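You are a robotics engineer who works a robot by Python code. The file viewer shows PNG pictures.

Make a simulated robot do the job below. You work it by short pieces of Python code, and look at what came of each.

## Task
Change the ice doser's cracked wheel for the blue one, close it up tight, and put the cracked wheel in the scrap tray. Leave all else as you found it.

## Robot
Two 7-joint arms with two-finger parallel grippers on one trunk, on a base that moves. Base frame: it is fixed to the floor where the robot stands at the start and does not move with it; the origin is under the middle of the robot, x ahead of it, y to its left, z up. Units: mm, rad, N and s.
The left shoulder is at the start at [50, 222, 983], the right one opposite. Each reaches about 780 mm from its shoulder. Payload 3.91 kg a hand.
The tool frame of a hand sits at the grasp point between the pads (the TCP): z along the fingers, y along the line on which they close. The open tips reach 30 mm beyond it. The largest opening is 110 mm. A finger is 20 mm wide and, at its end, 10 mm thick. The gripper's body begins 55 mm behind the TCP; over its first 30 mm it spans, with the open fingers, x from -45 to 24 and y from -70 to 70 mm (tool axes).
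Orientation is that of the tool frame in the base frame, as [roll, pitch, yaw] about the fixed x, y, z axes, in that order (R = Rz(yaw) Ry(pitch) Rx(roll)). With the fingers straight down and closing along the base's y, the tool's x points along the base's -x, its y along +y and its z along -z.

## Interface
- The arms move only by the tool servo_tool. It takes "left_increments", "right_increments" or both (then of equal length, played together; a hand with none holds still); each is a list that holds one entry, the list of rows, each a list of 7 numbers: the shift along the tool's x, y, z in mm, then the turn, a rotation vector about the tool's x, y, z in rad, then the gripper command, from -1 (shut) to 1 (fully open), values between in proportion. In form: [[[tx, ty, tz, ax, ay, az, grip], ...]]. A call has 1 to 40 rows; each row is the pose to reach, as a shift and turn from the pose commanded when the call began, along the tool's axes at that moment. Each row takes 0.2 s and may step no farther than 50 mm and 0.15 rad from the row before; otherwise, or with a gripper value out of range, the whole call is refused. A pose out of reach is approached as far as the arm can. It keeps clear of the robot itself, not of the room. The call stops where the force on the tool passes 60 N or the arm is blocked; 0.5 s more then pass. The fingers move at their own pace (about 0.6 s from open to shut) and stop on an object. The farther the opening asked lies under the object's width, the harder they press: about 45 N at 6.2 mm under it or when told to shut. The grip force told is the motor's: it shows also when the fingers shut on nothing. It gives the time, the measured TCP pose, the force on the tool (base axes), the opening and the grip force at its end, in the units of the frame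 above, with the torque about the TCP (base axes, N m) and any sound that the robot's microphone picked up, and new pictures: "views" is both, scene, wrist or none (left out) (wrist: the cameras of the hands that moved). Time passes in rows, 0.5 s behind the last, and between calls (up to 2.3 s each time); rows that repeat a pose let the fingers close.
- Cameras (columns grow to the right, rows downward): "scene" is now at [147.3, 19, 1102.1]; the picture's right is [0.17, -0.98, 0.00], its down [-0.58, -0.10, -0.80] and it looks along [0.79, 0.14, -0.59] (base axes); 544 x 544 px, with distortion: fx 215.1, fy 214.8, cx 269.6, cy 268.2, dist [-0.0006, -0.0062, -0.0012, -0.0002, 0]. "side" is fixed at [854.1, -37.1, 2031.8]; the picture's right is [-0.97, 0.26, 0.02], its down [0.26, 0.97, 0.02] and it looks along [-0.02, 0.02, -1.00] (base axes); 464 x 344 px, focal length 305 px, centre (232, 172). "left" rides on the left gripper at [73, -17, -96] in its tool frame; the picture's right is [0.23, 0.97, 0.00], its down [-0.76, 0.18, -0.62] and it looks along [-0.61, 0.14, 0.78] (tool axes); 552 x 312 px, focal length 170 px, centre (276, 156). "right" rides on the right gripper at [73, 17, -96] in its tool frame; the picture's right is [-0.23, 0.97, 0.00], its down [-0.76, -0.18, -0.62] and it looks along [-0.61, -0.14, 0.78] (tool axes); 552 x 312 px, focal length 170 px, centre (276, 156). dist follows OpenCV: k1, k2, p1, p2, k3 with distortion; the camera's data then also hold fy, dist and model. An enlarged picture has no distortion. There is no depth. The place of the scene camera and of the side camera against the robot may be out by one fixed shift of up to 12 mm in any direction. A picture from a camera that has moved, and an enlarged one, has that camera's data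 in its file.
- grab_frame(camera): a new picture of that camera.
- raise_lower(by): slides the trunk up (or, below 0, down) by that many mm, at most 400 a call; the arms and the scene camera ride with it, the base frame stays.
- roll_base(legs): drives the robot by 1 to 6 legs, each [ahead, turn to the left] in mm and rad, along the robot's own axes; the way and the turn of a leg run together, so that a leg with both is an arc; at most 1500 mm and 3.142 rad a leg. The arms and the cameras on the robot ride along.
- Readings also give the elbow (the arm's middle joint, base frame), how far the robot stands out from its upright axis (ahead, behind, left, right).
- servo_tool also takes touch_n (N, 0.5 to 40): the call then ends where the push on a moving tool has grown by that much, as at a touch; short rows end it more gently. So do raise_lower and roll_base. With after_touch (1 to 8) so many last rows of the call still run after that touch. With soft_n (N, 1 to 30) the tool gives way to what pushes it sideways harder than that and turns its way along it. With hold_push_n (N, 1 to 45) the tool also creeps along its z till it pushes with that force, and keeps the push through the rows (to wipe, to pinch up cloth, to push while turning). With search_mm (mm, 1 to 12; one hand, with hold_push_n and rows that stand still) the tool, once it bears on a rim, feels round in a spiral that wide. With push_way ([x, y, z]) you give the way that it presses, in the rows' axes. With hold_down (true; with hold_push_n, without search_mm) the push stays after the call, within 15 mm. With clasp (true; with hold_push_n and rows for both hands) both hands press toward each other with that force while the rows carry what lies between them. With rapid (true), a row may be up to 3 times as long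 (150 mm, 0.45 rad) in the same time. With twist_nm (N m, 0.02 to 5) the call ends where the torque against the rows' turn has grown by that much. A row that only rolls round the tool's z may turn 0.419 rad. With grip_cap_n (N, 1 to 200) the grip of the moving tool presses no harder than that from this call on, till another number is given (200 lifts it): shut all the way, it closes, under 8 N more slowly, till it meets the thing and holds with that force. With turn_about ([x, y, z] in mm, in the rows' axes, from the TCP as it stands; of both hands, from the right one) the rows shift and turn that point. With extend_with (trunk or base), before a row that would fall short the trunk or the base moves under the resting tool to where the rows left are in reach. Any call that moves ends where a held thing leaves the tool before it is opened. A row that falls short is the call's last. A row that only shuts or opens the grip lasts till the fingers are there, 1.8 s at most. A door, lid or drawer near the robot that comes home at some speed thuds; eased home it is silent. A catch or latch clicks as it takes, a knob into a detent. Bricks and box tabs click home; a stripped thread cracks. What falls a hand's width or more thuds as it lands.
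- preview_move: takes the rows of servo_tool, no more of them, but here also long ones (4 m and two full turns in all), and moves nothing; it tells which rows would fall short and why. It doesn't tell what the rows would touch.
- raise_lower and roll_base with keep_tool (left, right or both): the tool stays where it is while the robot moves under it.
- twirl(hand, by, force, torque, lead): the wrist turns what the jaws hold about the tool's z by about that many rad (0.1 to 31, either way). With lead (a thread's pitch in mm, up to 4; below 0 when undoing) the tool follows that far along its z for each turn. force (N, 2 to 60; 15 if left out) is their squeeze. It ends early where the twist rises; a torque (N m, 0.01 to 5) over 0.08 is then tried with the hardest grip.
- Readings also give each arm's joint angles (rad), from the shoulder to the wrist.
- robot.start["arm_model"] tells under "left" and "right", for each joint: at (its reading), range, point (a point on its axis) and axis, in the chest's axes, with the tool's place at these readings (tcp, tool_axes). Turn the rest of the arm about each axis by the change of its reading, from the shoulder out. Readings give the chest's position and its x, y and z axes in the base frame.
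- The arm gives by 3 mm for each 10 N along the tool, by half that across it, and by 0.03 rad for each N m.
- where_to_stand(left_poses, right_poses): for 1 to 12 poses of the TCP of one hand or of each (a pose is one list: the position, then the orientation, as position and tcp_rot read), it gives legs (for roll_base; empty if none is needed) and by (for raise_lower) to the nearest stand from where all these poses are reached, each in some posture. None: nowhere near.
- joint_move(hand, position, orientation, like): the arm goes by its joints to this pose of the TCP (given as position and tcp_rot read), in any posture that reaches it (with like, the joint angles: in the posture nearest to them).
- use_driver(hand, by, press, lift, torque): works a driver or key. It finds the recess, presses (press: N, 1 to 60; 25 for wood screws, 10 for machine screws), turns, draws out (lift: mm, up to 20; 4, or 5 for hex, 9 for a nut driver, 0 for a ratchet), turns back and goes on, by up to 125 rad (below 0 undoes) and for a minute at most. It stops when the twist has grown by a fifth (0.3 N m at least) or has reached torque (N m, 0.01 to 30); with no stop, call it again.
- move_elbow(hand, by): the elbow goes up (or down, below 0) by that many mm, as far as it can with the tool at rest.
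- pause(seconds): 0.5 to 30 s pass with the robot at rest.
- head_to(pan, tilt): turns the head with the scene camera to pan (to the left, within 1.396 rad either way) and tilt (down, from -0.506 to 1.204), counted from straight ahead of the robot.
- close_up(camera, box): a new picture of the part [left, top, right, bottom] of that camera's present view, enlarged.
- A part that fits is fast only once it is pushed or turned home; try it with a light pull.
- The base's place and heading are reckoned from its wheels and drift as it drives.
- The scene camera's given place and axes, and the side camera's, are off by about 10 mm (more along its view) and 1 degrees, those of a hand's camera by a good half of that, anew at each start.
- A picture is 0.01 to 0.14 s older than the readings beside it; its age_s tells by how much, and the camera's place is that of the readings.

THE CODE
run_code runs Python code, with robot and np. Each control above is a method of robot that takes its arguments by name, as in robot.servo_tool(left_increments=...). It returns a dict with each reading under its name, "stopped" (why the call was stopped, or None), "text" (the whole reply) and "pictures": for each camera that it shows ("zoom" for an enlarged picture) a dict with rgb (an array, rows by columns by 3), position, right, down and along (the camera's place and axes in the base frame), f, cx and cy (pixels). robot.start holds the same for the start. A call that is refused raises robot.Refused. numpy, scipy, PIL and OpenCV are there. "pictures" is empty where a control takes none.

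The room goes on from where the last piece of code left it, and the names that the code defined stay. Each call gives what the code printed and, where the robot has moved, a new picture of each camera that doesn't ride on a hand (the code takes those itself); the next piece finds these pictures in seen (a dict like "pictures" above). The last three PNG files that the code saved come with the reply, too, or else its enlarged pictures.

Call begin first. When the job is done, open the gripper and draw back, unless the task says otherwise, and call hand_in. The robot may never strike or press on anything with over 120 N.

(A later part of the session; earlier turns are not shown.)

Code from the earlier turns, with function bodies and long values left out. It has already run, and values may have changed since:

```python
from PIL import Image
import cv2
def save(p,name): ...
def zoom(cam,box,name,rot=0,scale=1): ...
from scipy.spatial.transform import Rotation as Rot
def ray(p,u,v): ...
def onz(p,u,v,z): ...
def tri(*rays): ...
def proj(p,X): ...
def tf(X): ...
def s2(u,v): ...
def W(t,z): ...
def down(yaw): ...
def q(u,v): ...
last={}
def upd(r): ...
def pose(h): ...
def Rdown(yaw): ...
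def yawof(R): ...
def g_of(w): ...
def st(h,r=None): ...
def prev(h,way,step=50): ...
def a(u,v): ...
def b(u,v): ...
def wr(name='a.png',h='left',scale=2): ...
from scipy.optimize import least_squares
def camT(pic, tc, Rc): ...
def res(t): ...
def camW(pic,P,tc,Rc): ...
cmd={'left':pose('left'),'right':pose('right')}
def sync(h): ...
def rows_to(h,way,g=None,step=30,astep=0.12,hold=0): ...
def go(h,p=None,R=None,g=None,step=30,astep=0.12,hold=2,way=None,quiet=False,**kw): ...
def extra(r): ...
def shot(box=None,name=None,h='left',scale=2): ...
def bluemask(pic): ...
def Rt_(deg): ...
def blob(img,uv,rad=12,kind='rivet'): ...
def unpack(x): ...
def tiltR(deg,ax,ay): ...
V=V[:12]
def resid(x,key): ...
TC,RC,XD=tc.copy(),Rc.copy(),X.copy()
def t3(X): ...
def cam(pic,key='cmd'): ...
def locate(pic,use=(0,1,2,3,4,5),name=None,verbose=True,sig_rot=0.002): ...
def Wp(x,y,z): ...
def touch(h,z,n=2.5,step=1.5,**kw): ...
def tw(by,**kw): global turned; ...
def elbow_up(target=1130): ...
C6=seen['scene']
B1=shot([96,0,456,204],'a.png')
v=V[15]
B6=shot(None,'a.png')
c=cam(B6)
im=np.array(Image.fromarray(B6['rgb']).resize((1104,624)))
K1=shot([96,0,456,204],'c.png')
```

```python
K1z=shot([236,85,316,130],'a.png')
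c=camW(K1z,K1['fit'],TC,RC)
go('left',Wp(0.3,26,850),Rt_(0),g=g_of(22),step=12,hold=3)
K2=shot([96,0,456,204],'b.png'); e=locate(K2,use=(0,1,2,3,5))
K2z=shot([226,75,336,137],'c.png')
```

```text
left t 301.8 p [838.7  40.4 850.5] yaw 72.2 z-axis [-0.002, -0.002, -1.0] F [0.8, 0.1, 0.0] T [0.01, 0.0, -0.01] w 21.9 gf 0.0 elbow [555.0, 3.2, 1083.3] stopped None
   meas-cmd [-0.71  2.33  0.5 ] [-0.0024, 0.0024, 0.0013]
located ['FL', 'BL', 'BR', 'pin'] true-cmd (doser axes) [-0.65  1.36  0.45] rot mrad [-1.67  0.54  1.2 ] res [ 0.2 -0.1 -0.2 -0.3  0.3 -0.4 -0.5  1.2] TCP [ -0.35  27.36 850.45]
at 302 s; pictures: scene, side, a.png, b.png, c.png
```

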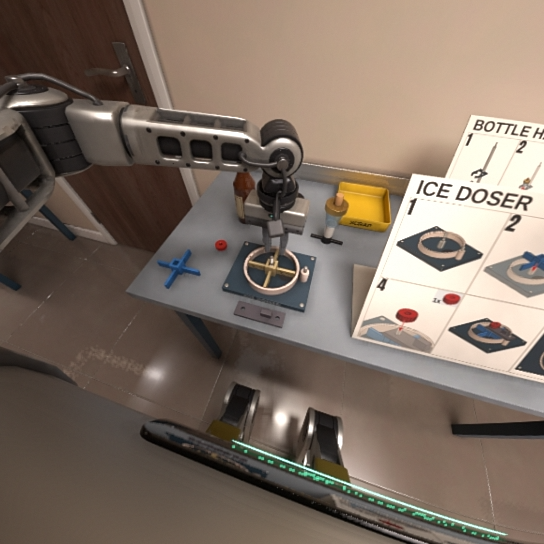

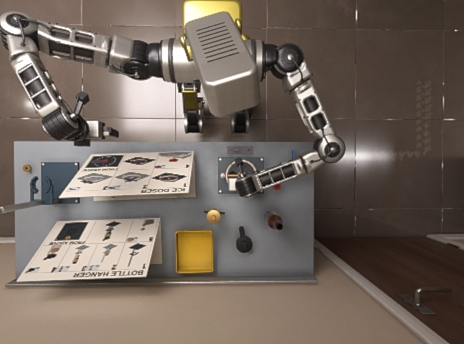

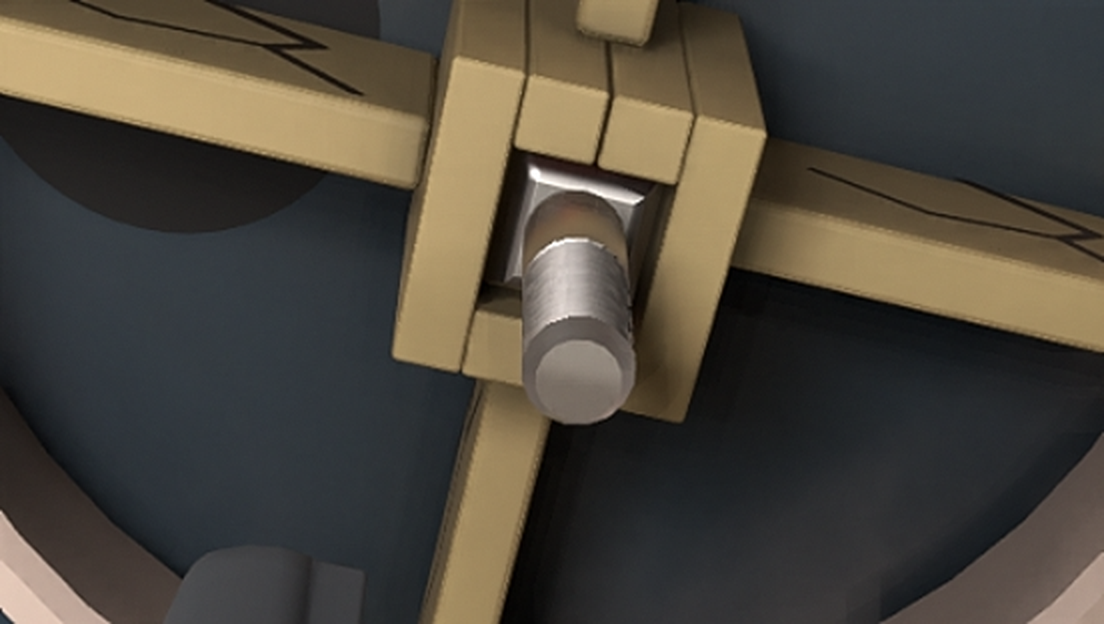

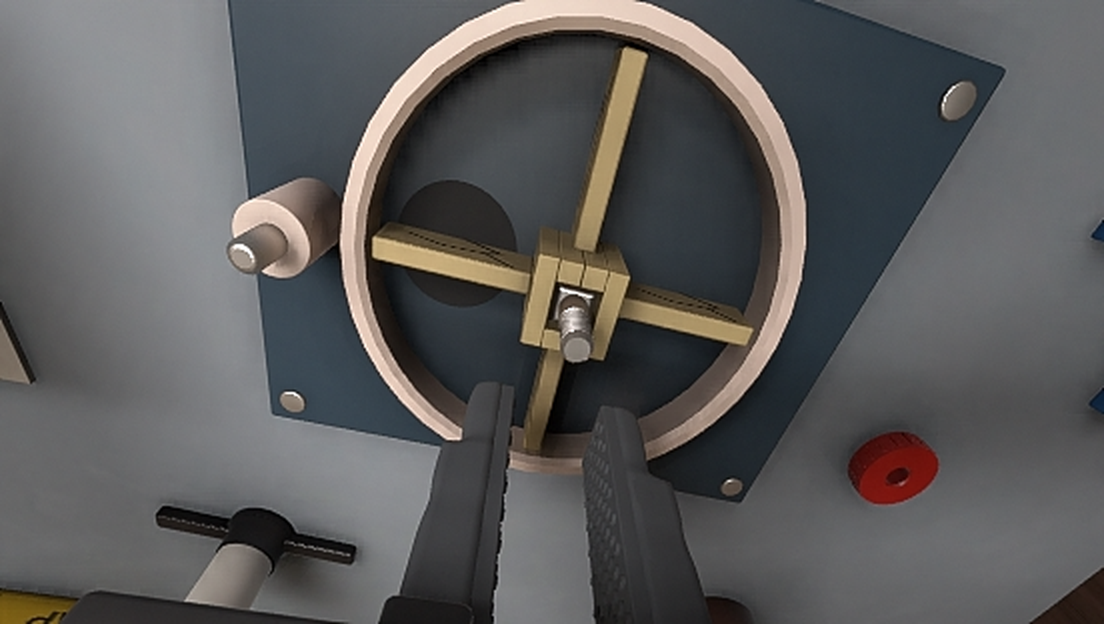

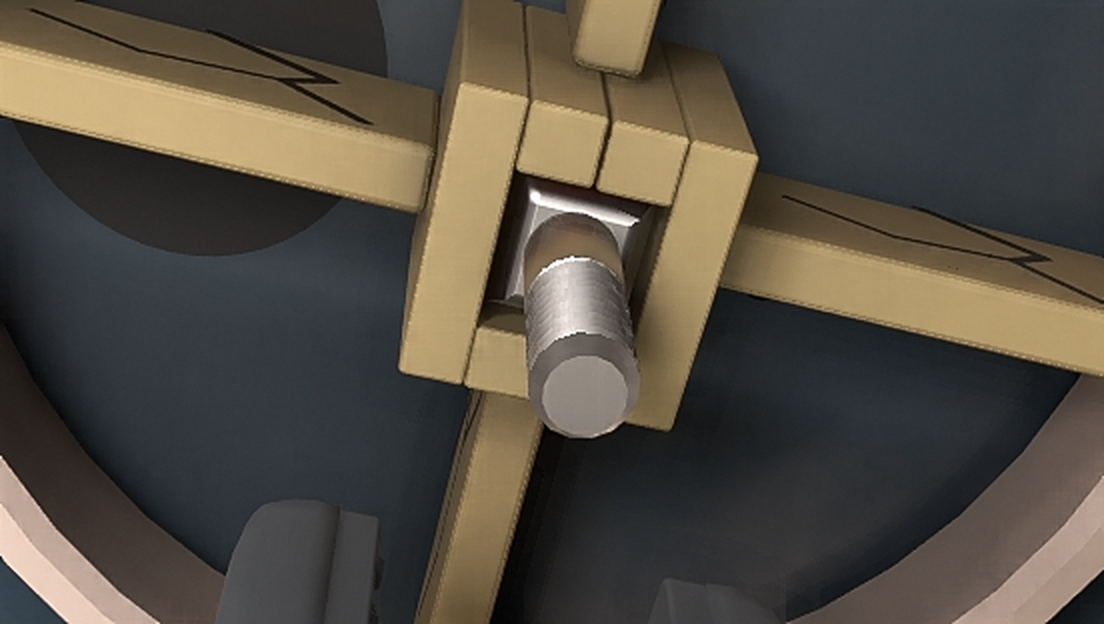

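```python
go('left',Wp(0.7,25.3,814),Rt_(0),step=8,hold=1,touch_n=4)
r=touch('left',800,n=2,step=1)
p,R=cmd['left']
go('left',p+[0,0,0.8],R,step=1,hold=2)
K3=shot([96,0,456,204],'a.png'); e=locate(K3,use=(0,1,2,3,4,5))
```

```text
left t 303.6 p [839.7  36.8 813.6] yaw 72.2 z-axis [-0.003, -0.004, -1.0] F [-0.4, -0.1, -0.1] T [0.0, -0.03, 0.01] w 21.9 gf 0.0 elbow [559.6, -1.2, 1063.2] stopped None
   meas-cmd [ 0.13 -0.49 -0.4 ] [-0.0043, 0.003, 0.0013]
  (resynced)
left t 306.3 p [839.2  37.4 805.7] yaw 72.2 z-axis [-0.002, -0.002, -1.0] F [-0.3, -0.5, 0.0] T [0.02, -0.02, 0.01] w 21.9 gf 0.1 elbow [562.3, 1.3, 1058.4] stopped stopped in row 11 (left hand): the force on the tool changed by as much as was asked; the commanded pose now lies on the row's line, as far along as the tool got
   meas-cmd [-0.37  0.11  5.7 ] [-0.0024, 0.0024, 0.0013]
  | stopped in row 11 (left hand): the force on the tool changed by as much as was asked; the commanded pose now lies on the row's line, as far along as the tool got
left t 307.0 p [839.   37.3 807.5] yaw 72.2 z-axis [-0.002, -0.002, -1.0] F [0.1, -0.2, -0.6] T [-0.02, 0.02, -0.03] w 21.9 gf 0.2 elbow [562.3, 1.3, 1058.4] stopped None
   meas-cmd [-0.57  0.01  1.  ] [-0.0024, 0.0024, 0.0013]
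located ['BL', 'BR', 'pin'] true-cmd (doser axes) [-0.66  0.86  0.52] rot mrad [-1.97  0.38  1.84] res [ 0.2 -0.3  0.3 -0.6 -0.5  0.9] TCP [  0.04  26.16 807.02]
at 307 s; pictures: scene, side, a.png
```

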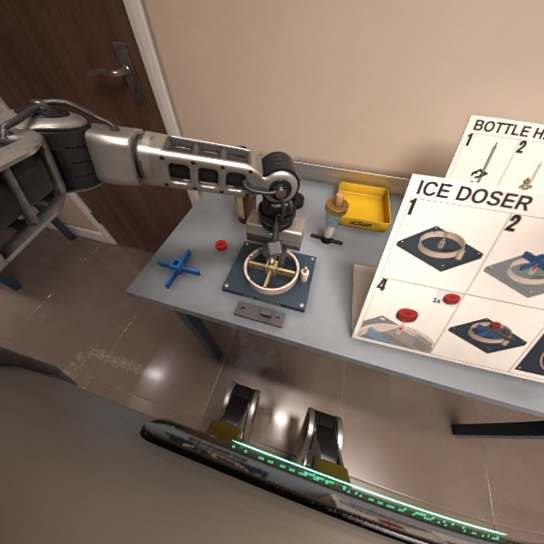

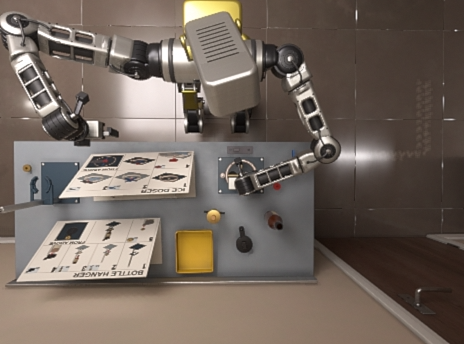

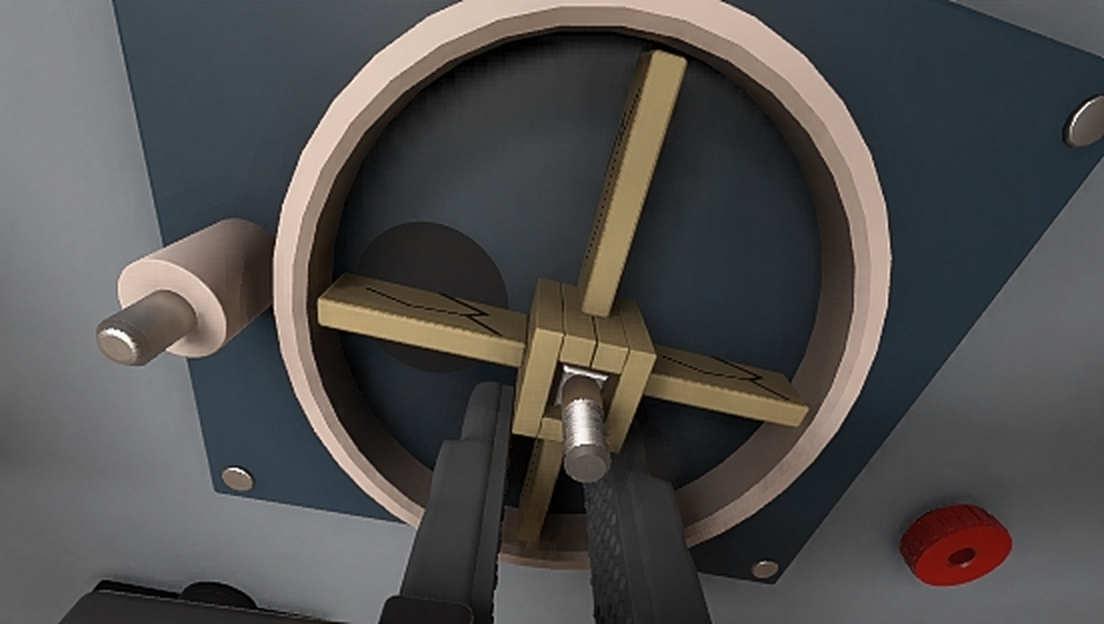

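```python
go('left',g=-1,hold=5,grip_cap_n=30)
K4=shot([96,0,456,204],'a.png'); e=locate(K4,use=(0,1,2,3,5))
WH_cmd=cmd['left']; WH_fit=K4['fit']
K4z=shot([226,85,346,153])
p,R=cmd['left']
r=go('left',p+[0,0,12],R,step=1.5,hold=1,touch_n=6)
if not r['stopped']:
    r=go('left',p+[0,0,32],R,step=2.5,hold=2,touch_n=6)
K5=shot([96,0,456,204],'b.png'); e=locate(K5,use=(0,1,2,3,5))
K5z=shot([226,85,346,153],'c.png')
```

```text
left t 309.4 p [838.9  37.4 807.5] yaw 72.2 z-axis [-0.002, -0.002, -1.0] F [0.2, 0.6, -0.1] T [0.0, -0.05, -0.01] w 5.1 gf 27.8 elbow [562.3, 1.3, 1058.4] stopped None
   meas-cmd [-0.67  0.11  1.  ] [-0.0024, 0.0024, 0.0013]
located ['BL', 'BR', 'pin'] true-cmd (doser axes) [-0.75  0.87  0.58] rot mrad [-1.84  0.28  2.  ] res [ 0.2 -0.3  0.3 -0.5 -0.5  0.8] TCP [ -0.05  26.17 807.08]
left t 311.4 p [838.5  37.7 819. ] yaw 72.2 z-axis [-0.002, -0.002, -1.0] F [-1.0, 0.2, -0.5] T [0.0, 0.02, 0.0] w 5.1 gf 28.4 elbow [557.8, 4.3, 1063.9] stopped None
   meas-cmd [-1.07  0.41  0.5 ] [-0.0024, 0.0024, 0.0013]
left t 313.6 p [839.   37.4 840.1] yaw 72.2 z-axis [-0.002, -0.002, -1.0] F [-0.1, -0.3, 0.4] T [0.01, 0.04, -0.02] w 5.1 gf 27.8 elbow [553.7, 1.8, 1076.6] stopped None
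   meas-cmd [-0.57  0.11  1.6 ] [-0.0024, 0.0024, 0.0013]
located ['FL', 'BL', 'BR', 'pin'] true-cmd (doser axes) [-1.36  0.56  0.88] rot mrad [-1.43  0.44  1.29] res [ 0.1 -0.   0.  -0.3  0.2 -0.3 -0.5  0.9] TCP [ -0.66  25.86 839.38]
at 314 s; pictures: scene, side, a.png, b.png, c.png
```

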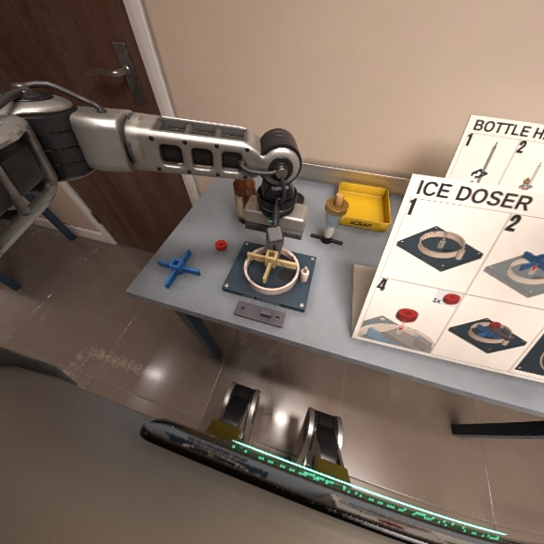

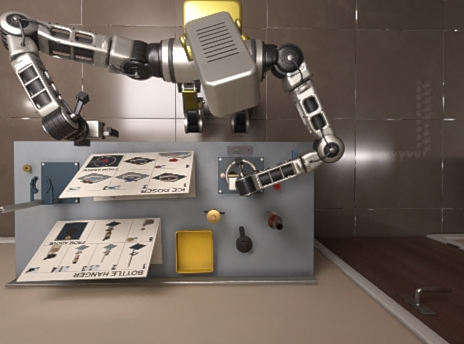

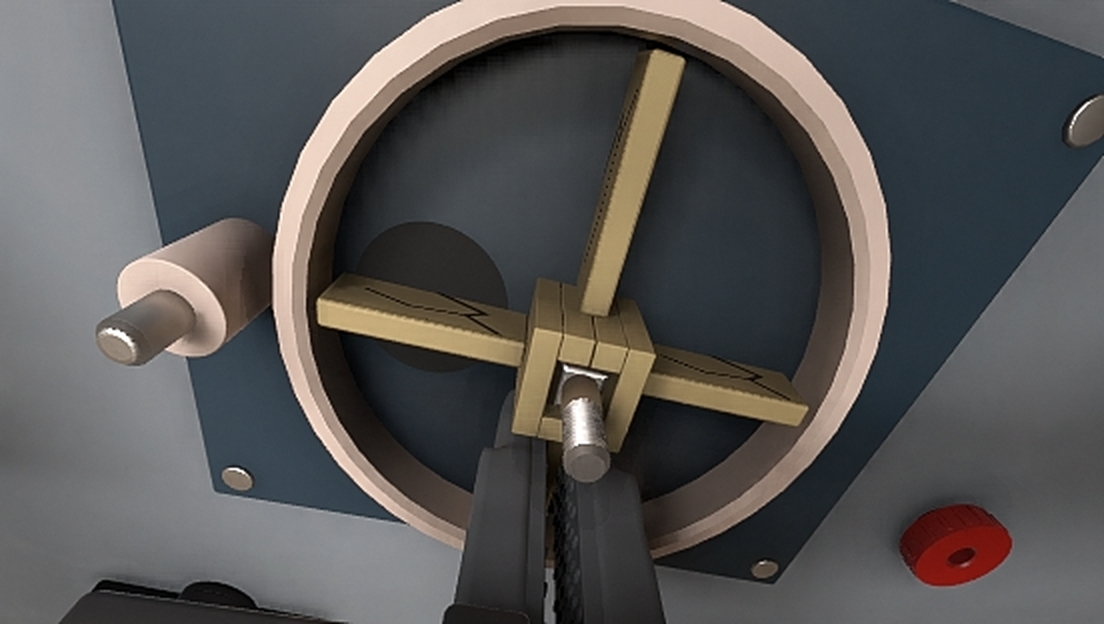

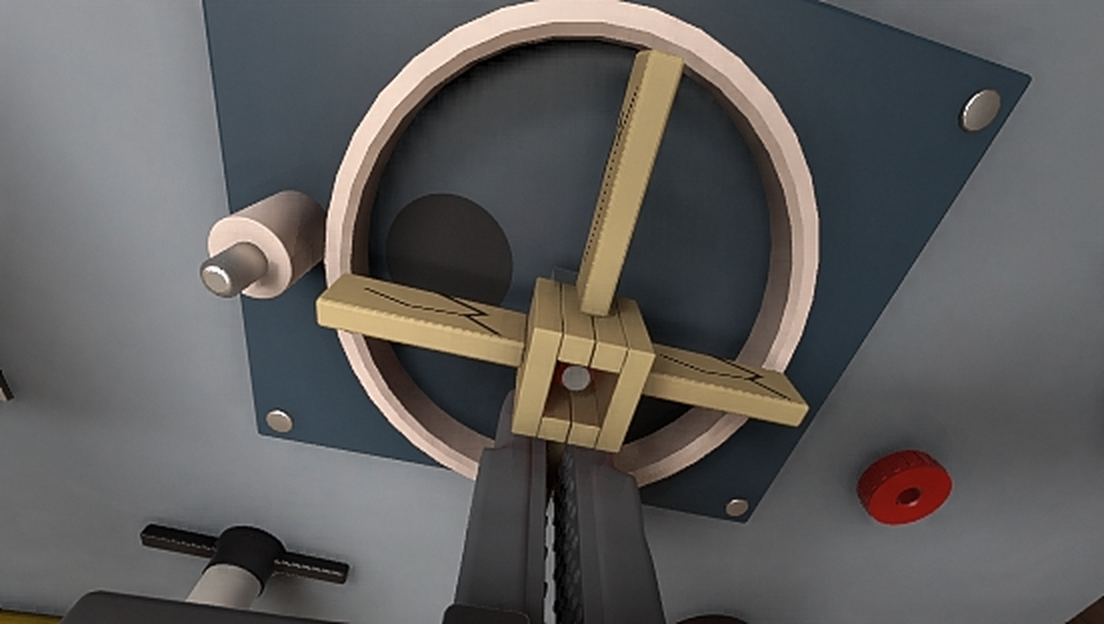

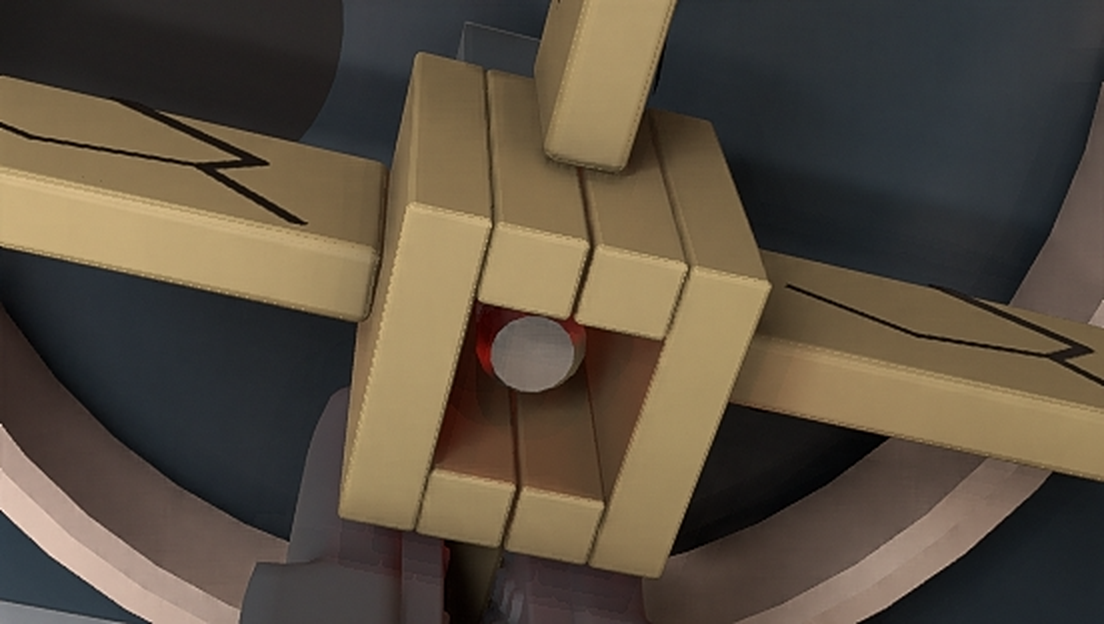

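```python
p,R=cmd['left']
r=go('left',[p[0],p[1],875],R,step=4,hold=1,touch_n=6)
K6=shot([96,0,456,204],'a.png'); e=locate(K6,use=(0,1,2,3,5))
print('lid tip',t3(onz(C6,292,215,759.5)),'bottle',t3(onz(C6,248,217,759.5)))
print('lid tip',t3(onz(cam(V[17]),1342-1104,537-312,759.5)),'bottle',t3(onz(cam(V[17]),1411-1104,528-312,759.5)))
prev('left',[(Wp(-3,171,875),Rt_(0)),(Wp(-3,171,790),Rt_(0))])
r=go('left',Wp(-3,120,875),Rt_(0),step=15,hold=1)
wr('b.png'); print(t3(last['left_elbow']))
```

```text
left t 316.0 p [839.6  36.1 876.3] yaw 72.2 z-axis [-0.002, -0.002, -1.0] F [0.5, -0.1, 0.3] T [0.03, -0.05, -0.01] w 5.1 gf 27.9 elbow [554.1, 1.4, 1090.5] stopped None
   meas-cmd [ 0.03 -1.19  1.3 ] [-0.0024, 0.0024, 0.0013]
located ['FL', 'BL', 'BR', 'pin'] true-cmd (doser axes) [-0.15  0.25  0.84] rot mrad [-0.98  0.32  1.2 ] res [ 0.3 -0.1 -0.2 -0.3  0.3 -0.  -0.5  0.6] TCP [  0.55  25.55 875.84]
lid tip [ -7.42 227.66 759.5 ] bottle [-131.63  179.92  759.5 ]
lid tip [  3.9  213.73 759.5 ] bottle [-118.32  153.91  759.5 ]
every row is in reach
left t 317.9 p [865.6 126.9 876.9] yaw 72.2 z-axis [-0.002, -0.002, -1.0] F [0.3, 0.0, -0.4] T [0.01, -0.01, 0.0] w 5.1 gf 28.0 elbow [604.0, 6.4, 1087.5] stopped None
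   meas-cmd [ 0.52 -1.66  1.9 ] [-0.0024, 0.0024, 0.0013]
[-214.07  -76.31 1087.5 ]
at 318 s; pictures: scene, side, a.png, b.png
```

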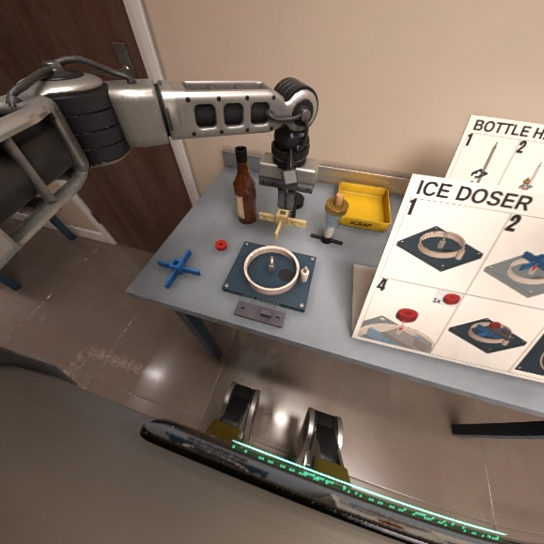

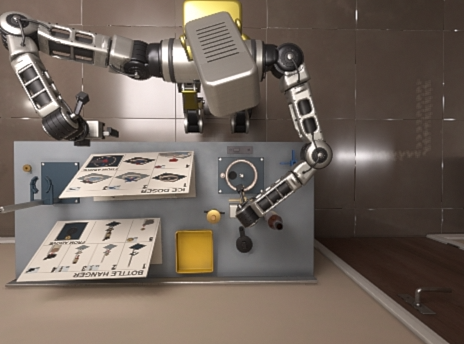

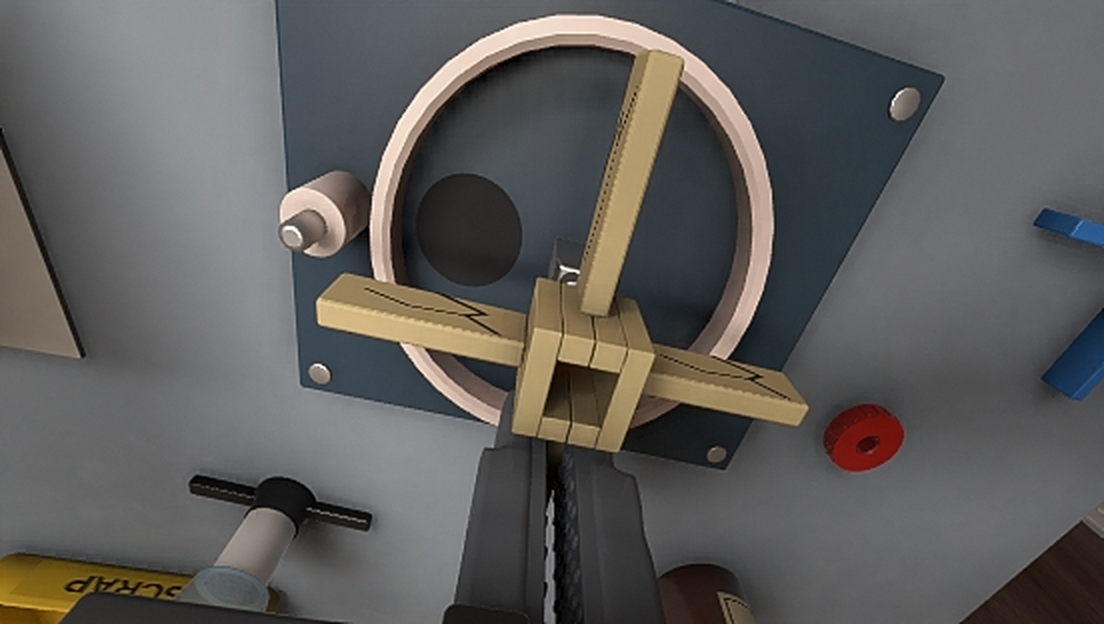

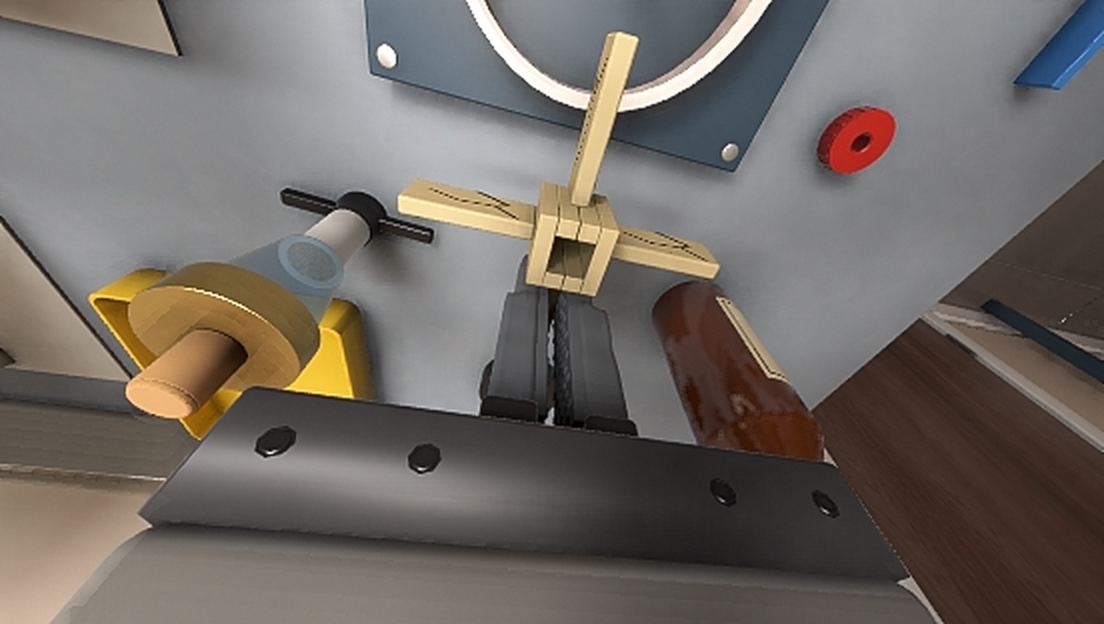

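```python
r=go('left',Wp(0,166,860),Rt_(0),step=8,hold=1,touch_n=3); print(t3(last['left_elbow']))
zoom('scene',[220,130,360,270],'a.png',0,1.5)
if not r['stopped']:
    r=go('left',Wp(0,166,799),Rt_(0),step=5,hold=1,touch_n=3); print(t3(last['left_elbow']))
zoom('scene',[220,130,360,270],'b.png',0,1.5)
wr('c.png')
```

```text
left t 320.4 p [881.9 172.  861.4] yaw 72.2 z-axis [-0.002, -0.002, -1.0] F [0.0, 0.0, -0.6] T [0.04, 0.02, 0.02] w 5.1 gf 28.1 elbow [646.5, 6.1, 1082.1] stopped None
   meas-cmd [-0.13  0.57  1.4 ] [-0.0024, 0.0024, 0.0013]
[-173.52  -63.57 1082.1 ]
left t 323.6 p [881.9 171.7 800.2] yaw 72.2 z-axis [-0.002, -0.002, -1.0] F [0.0, -0.5, 0.0] T [0.0, -0.01, 0.01] w 5.1 gf 28.0 elbow [657.8, 0.7, 1046.6] stopped None
   meas-cmd [-0.13  0.27  1.2 ] [-0.0024, 0.0024, 0.0013]
[-161.11  -65.24 1046.6 ]
at 324 s; pictures: scene, side, a.png, b.png, c.png
```

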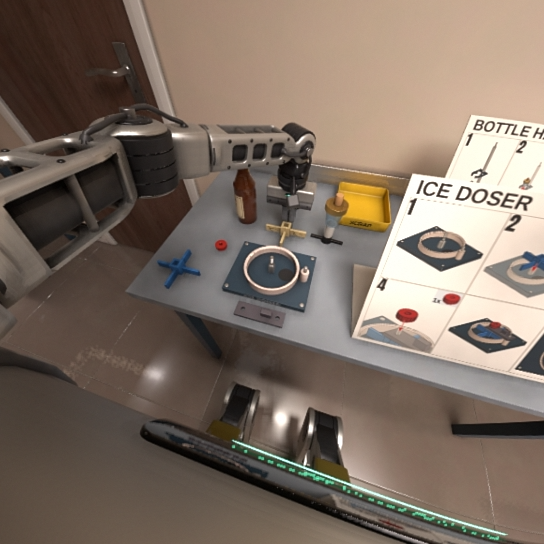

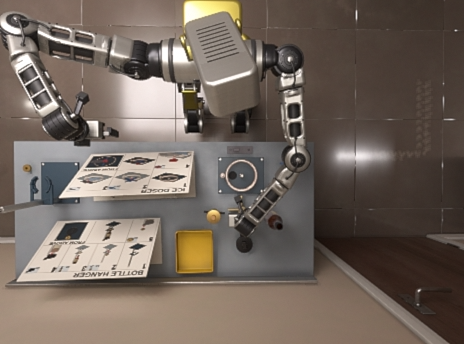

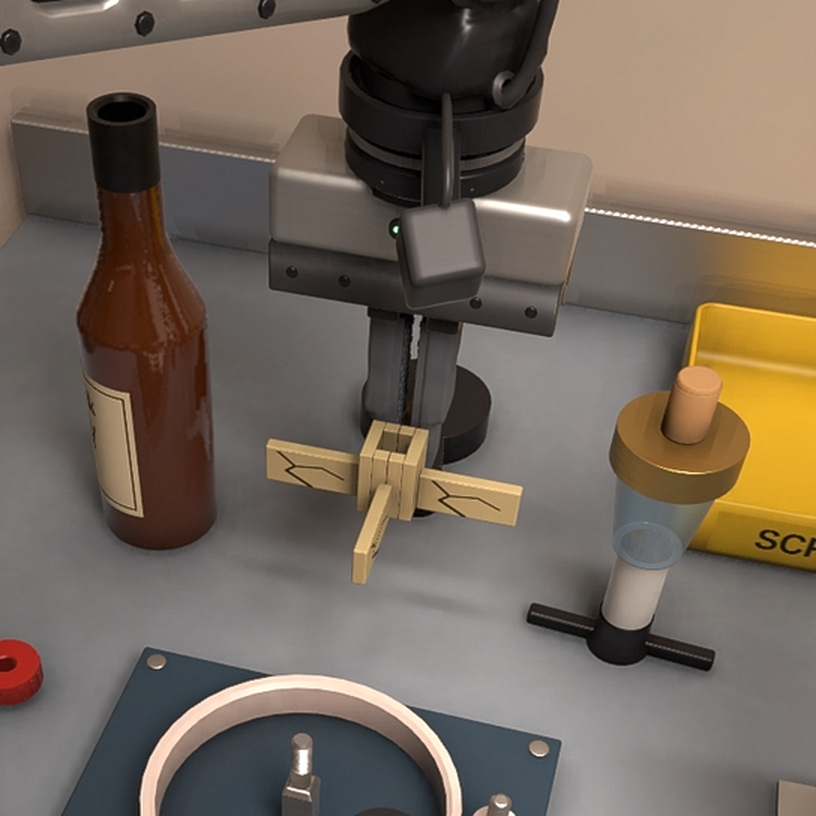

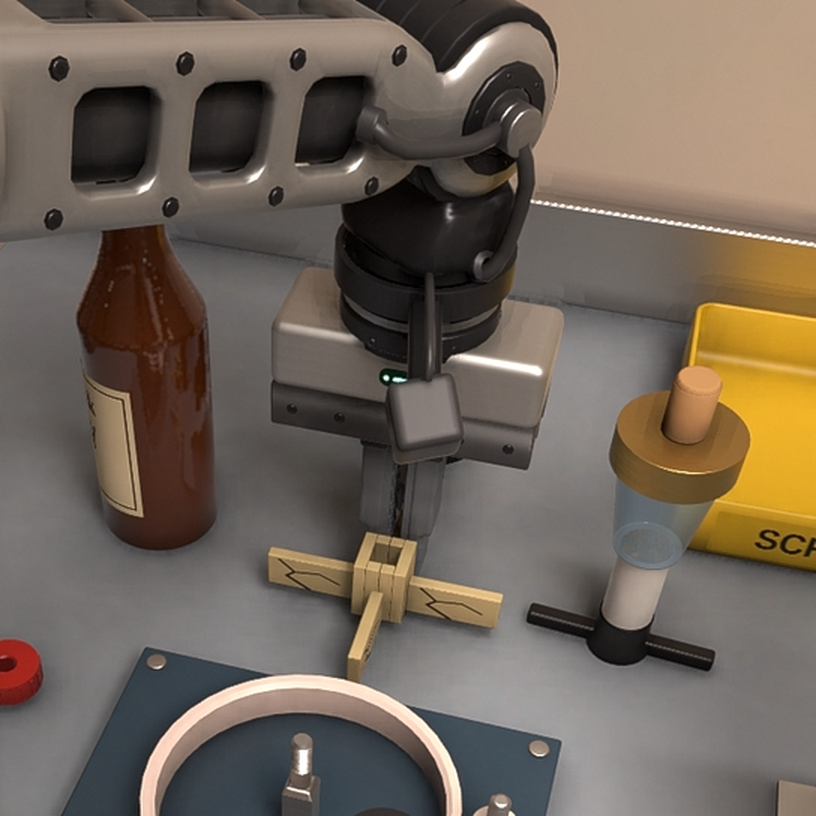

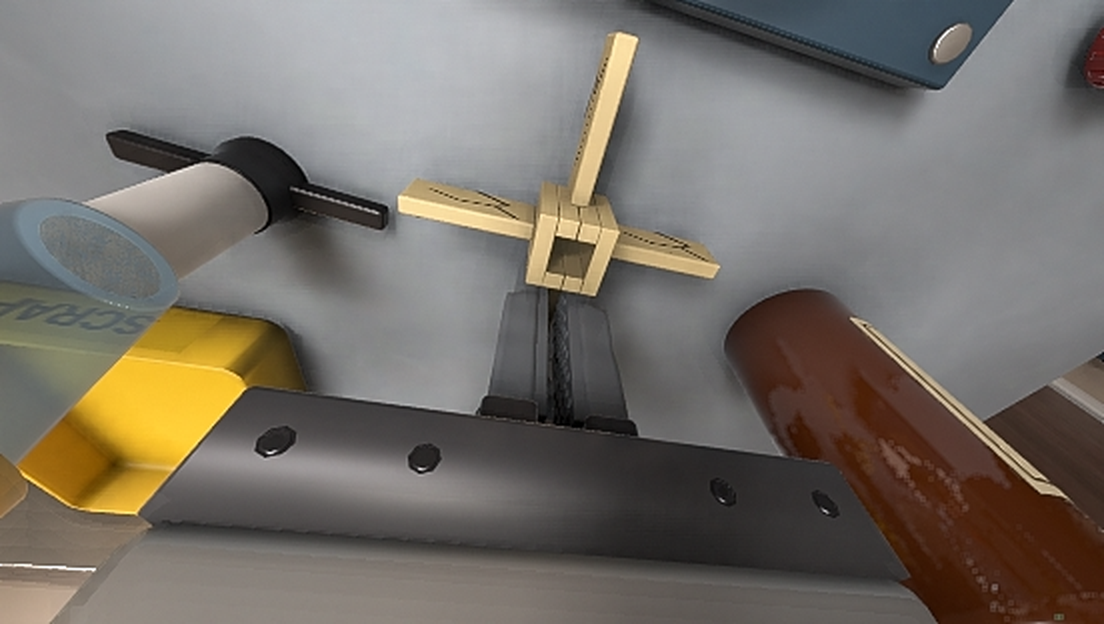

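```python
r=touch('left',785,n=2,step=1)
CWZ=cmd['left'][0][2]
go('left',g=g_of(22),hold=4)
go('left',Wp(0,166,880),Rt_(0),step=12,hold=0)
go('left',Wp(0,20,885),Rt_(0),step=20,hold=3)
K7=shot([96,0,456,204]); e=locate(K7,use=(0,1,2,3,4,5))
K7z=shot([236,75,316,120],'a.png')
go('left',way=[(Wp(-130,-20,890),Rt_(0)),(Wp(-215,-45,860),Rt_(0))],step=20,hold=3)
U1=shot([156,20,396,156],'b.png')
```

```text
(resynced)
left t 326.4 p [882.4 171.7 791.4] yaw 72.2 z-axis [-0.0, -0.003, -1.0] F [0.3, 1.1, 0.9] T [0.03, -0.04, 0.0] w 5.1 gf 27.9 elbow [662.7, -1.9, 1040.9] stopped stopped in row 12 (left hand): the force on the tool changed by as much as was asked; the commanded pose now lies on the row's line, as far along as the tool got
   meas-cmd [0.37 0.27 6.4 ] [-0.003, 0.0004, 0.0013]
  | stopped in row 12 (left hand): the force on the tool changed by as much as was asked; the commanded pose now lies on the row's line, as far along as the tool got
left t 327.8 p [882.4 171.7 791.4] yaw 72.2 z-axis [-0.0, -0.003, -1.0] F [-0.4, 0.7, -0.2] T [-0.01, 0.01, -0.02] w 22.1 gf 0.0 elbow [660.1, -0.5, 1047.0] stopped None
   meas-cmd [0.37 0.27 0.  ] [-0.003, 0.0004, 0.0013]
left t 329.8 p [882.  170.8 880. ] yaw 72.2 z-axis [-0.0, -0.003, -1.0] F [-0.1, -0.1, -0.1] T [0.01, -0.02, 0.02] w 22.1 gf 0.0 elbow [645.5, 5.9, 1089.3] stopped None
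   meas-cmd [-0.03 -0.63  0.  ] [-0.003, 0.0004, 0.0013]
left t 332.1 p [835.5  32.5 885. ] yaw 72.1 z-axis [0.001, -0.0, -1.0] F [0.3, 0.0, -0.5] T [-0.03, 0.03, -0.02] w 22.1 gf 0.1 elbow [547.1, 4.2, 1092.2] stopped None
   meas-cmd [-1.78  0.04  0.  ] [-0.0002, -0.0006, -0.0007]
located ['FL', 'BL', 'BR', 'stud', 'pin'] true-cmd (doser axes) [-1.33  0.76  0.15] rot mrad [ 0.12 -0.39  1.7 ] res [-0.3 -0.2  0.4 -0.   0.1  0.1  0.3  0.  -0.3  0.2] TCP [ -1.33  20.76 885.15]
left t 335.2 p [610.4  34.8 859. ] yaw 72.1 z-axis [0.001, -0.0, -1.0] F [-0.2, 0.7, -0.6] T [0.04, -0.01, 0.0] w 22.1 gf 0.1 elbow [369.6, -113.6, 1096.6] stopped None
   meas-cmd [-2.31 -1.69 -1.  ] [-0.0002, -0.0006, -0.0007]
at 335 s; pictures: scene, side, a.png, b.png
```

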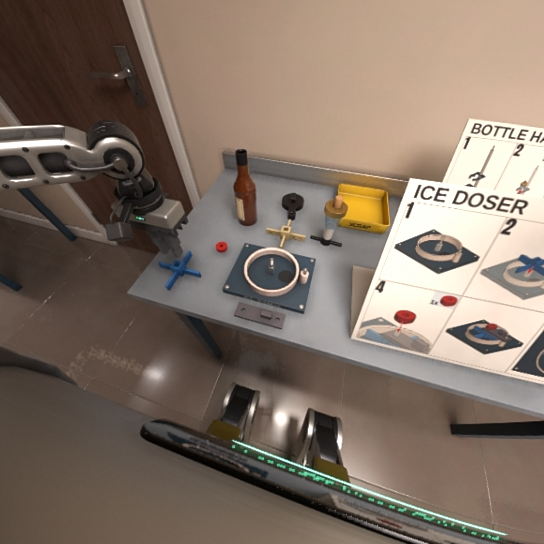

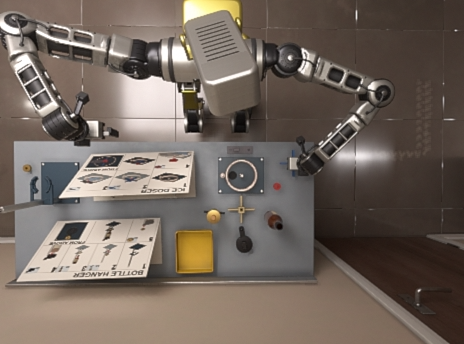

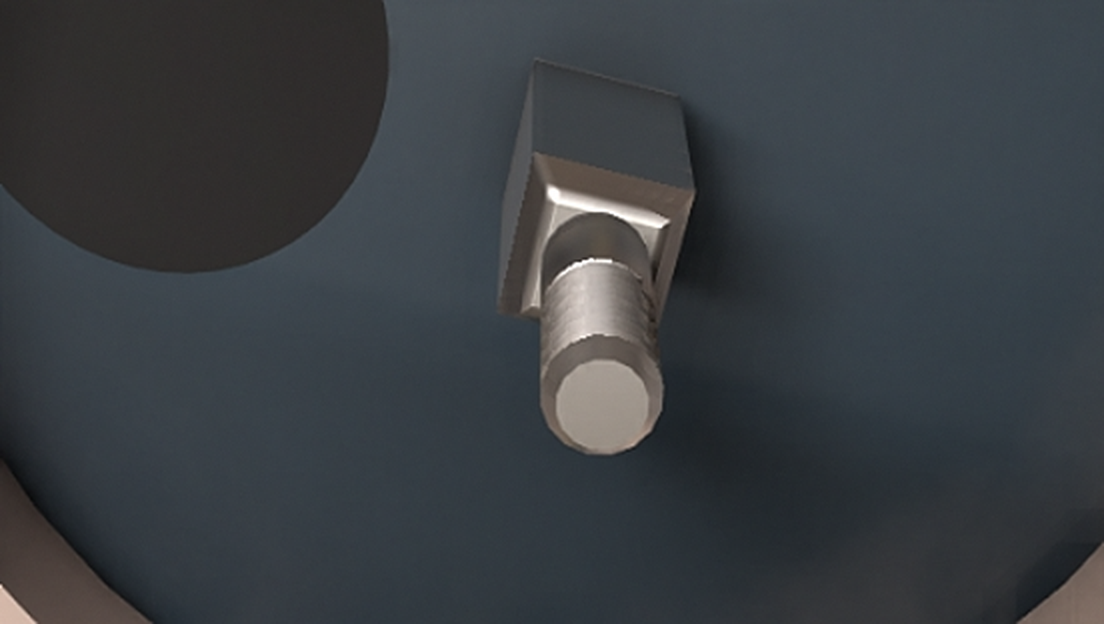

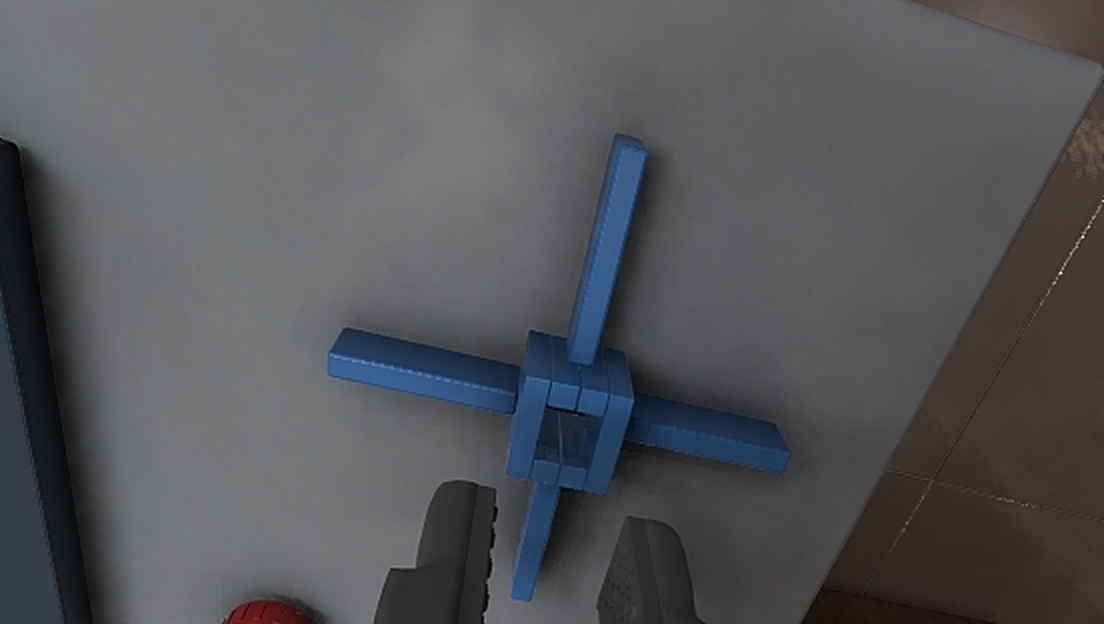

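```python
c=cam(U1)
Q=np.array([t3(onz(c,u_/2,v_/2,790)) for u_,v_ in ((525,376),(634,398),(604,493),(506,475))]);print(Q,Q.mean(0))
T=np.array([t3(onz(c,u_/2,v_/2,777.8)) for u_,v_ in ((632,150),(522,599),(329,365),(787,462))]);print(T,T.mean(0))
d=T[1]-T[0];e_=T[2]-T[3];a1=np.degrees(np.arctan2(d[1],d[0]))-90;a2=np.degrees(np.arctan2(e_[1],e_[0]));print(a1,a2,np.linalg.norm(d),np.linalg.norm(e_))
ctr=(Q.mean(0)+T.mean(0))[:2]/2; yb=(a1+a2)/2
t=ctr+26*np.array([-np.sin(np.radians(yb)),np.cos(np.radians(yb))])
go('left',way=[(Wp(*t,850),Rt_(yb)),(Wp(*t,798),Rt_(yb))],step=10,hold=3,touch_n=4)
U2=shot([96,0,456,204],'a.png')
U2z=shot([226,85,346,153],'b.png')
```

```text
[[-205.87  -60.45  790.  ]
 [-229.52  -61.21  790.  ]
 [-229.57  -37.71  790.  ]
 [-206.58  -36.95  790.  ]] [-217.88  -49.08  790.  ]
[[-217.02 -103.54  777.8 ]
 [-219.13    5.56  777.8 ]
 [-163.46  -48.06  777.8 ]
 [-272.91  -49.89  777.8 ]] [-218.13  -48.98  777.8 ]
1.1095966066978207 0.9567659532898234 109.11742337870034 109.46440614509093
left t 339.0 p [615.4  57.5 797.4] yaw 73.3 z-axis [-0.0, -0.002, -1.0] F [-0.4, 0.6, -0.4] T [0.02, -0.01, 0.0] w 22.1 gf 0.1 elbow [387.5, -93.8, 1077.5] stopped None
   meas-cmd [-0.73 -0.96 -0.6 ] [-0.0021, 0.0, 0.0013]
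at 339 s; pictures: scene, side, a.png, b.png
```

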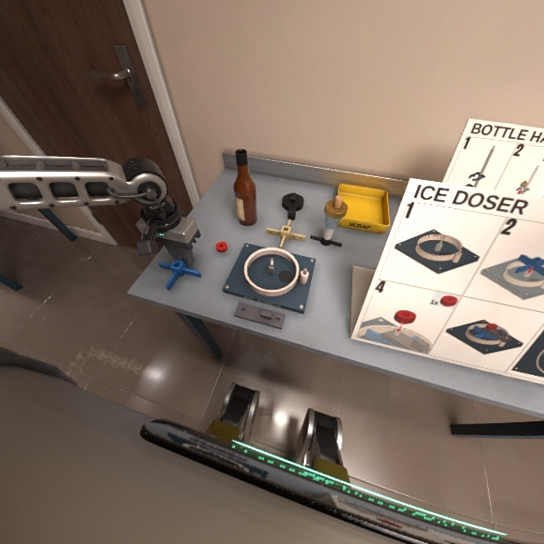

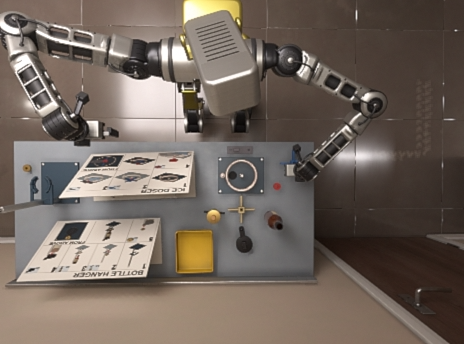

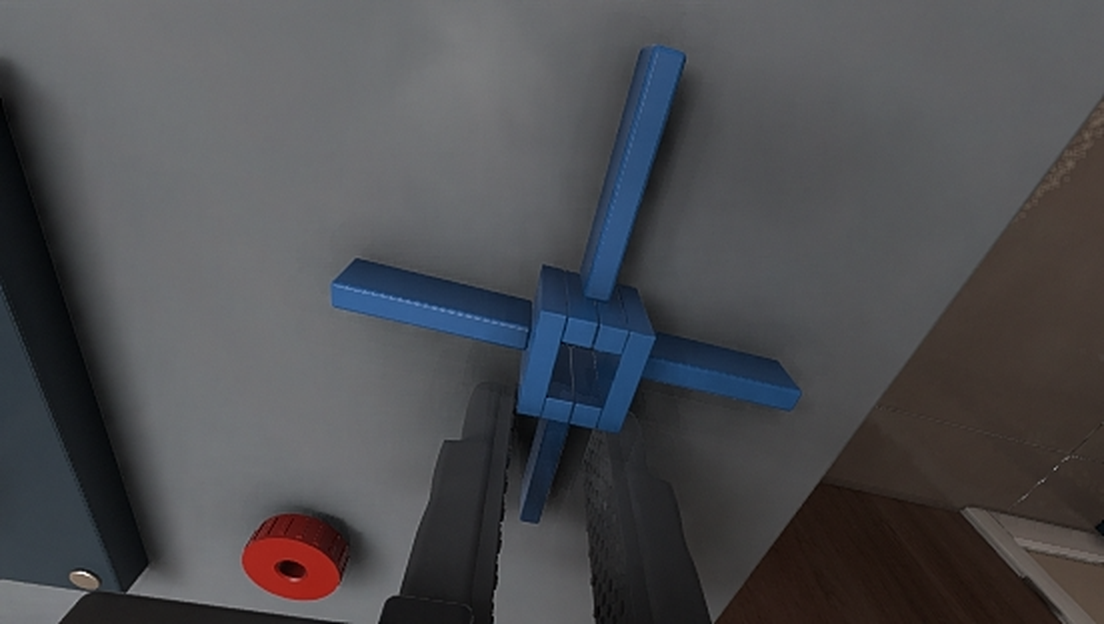

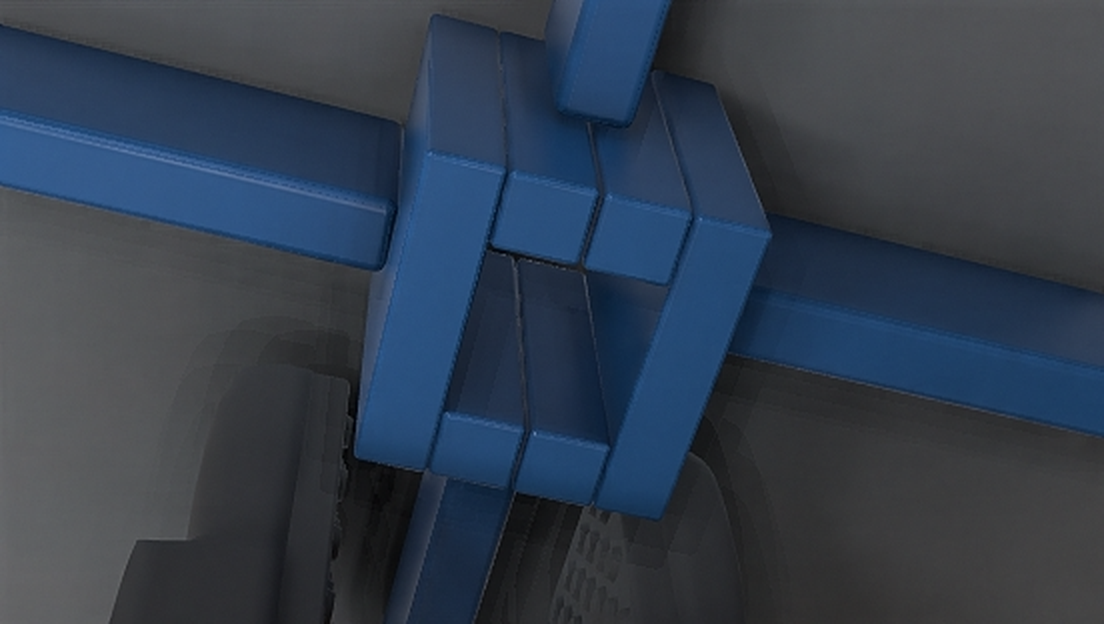

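```python
def hubfit(pic,pts,s=None):
    c=camT(pic,TC,RC)
    def f(x):
        h=(s or 24)/2; cs,sn=np.cos(x[3]),np.sin(x[3]); out=[]
        for (a_,b_),uv in zip(((h,-h),(h,h),(-h,h),(-h,-h)),pts):
            out+=list(proj(c,[x[0]+cs*a_-sn*b_,x[1]+sn*a_+cs*b_,x[2]])*2-np.array(uv))
        return out
    so=least_squares(f,[26,0,0,0.]); return so.x*[1,1,1,57.3],np.round(so.fun,1)
for s_ in (23.3,24):
    ref=hubfit(K5z,((412,205),(771,287),(659,578),(339,516)),s_);print(ref)
    now=hubfit(U2z,((428,152),(772,235),(660,521),(355,456)),s_);print(now)
```

```text
(array([27.  , -0.42,  1.02, -0.13]), array([-0.8, -0.1,  0.7, -0.1, -1.2,  0.3,  1.3, -0.1]))
(array([28.01,  0.2 ,  7.33,  0.4 ]), array([ 0.4, -0.4, -0.2, -0.1, -0.4, -0.2,  0.1,  0.7]))
(array([25.52,  0.11,  3.77, -0.13]), array([-0.8, -0.1,  0.7, -0.1, -1.2,  0.3,  1.3, -0.1]))
(array([26.56,  0.75, 10.27,  0.4 ]), array([ 0.4, -0.4, -0.2, -0.1, -0.4, -0.2,  0.1,  0.7]))
at 339 s; pictures: none, as the robot has not moved
```

```python
p,R=cmd['left']
go('left',p+R@np.array([1.0,0.6,6.4]),R@Rot.from_rotvec([0,0,np.radians(0.4)]).as_matrix(),step=1.5,hold=2,touch_n=3)
go('left',g=-1,hold=6,grip_cap_n=30)
p,R=cmd['left']
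go('left',p+[0,0,8],R,step=2,hold=3)
go('left',p+[0,0,85],R,step=12,hold=2)
U3z=shot([226,85,346,153],'b.png')
U3=shot([96,0,456,204],'a.png')
```

```text
left t 340.6 p [614.2  57.2 791.1] yaw 72.8 z-axis [0.001, 0.001, -1.0] F [-0.4, -0.1, 0.2] T [-0.02, -0.01, -0.02] w 22.1 gf 0.0 elbow [387.3, -92.2, 1074.5] stopped None
   meas-cmd [-1.07 -0.48 -0.5 ] [0.0008, -0.0007, 0.0003]
left t 342.8 p [614.2  57.1 791. ] yaw 72.8 z-axis [0.0, -0.001, -1.0] F [0.6, 0.1, -0.3] T [-0.01, -0.02, 0.05] w 4.8 gf 27.8 elbow [387.3, -92.2, 1074.5] stopped None
   meas-cmd [-1.07 -0.58 -0.6 ] [-0.0011, -0.0001, 0.0003]
left t 344.3 p [613.6  55.8 797.7] yaw 72.8 z-axis [0.001, 0.001, -1.0] F [1.0, -0.7, -0.3] T [0.04, -0.01, -0.01] w 4.8 gf 28.1 elbow [383.1, -91.7, 1080.3] stopped None
   meas-cmd [-1.67 -1.88 -1.9 ] [0.0008, -0.0007, 0.0003]
left t 346.2 p [614.9  57.  876.1] yaw 72.8 z-axis [0.0, -0.001, -1.0] F [0.5, 0.4, -0.1] T [0.0, 0.0, 0.01] w 4.8 gf 27.2 elbow [380.1, -103.0, 1099.9] stopped None
   meas-cmd [-0.37 -0.68 -0.5 ] [-0.0011, -0.0001, 0.0003]
at 346 s; pictures: scene, side, b.png, a.png
```

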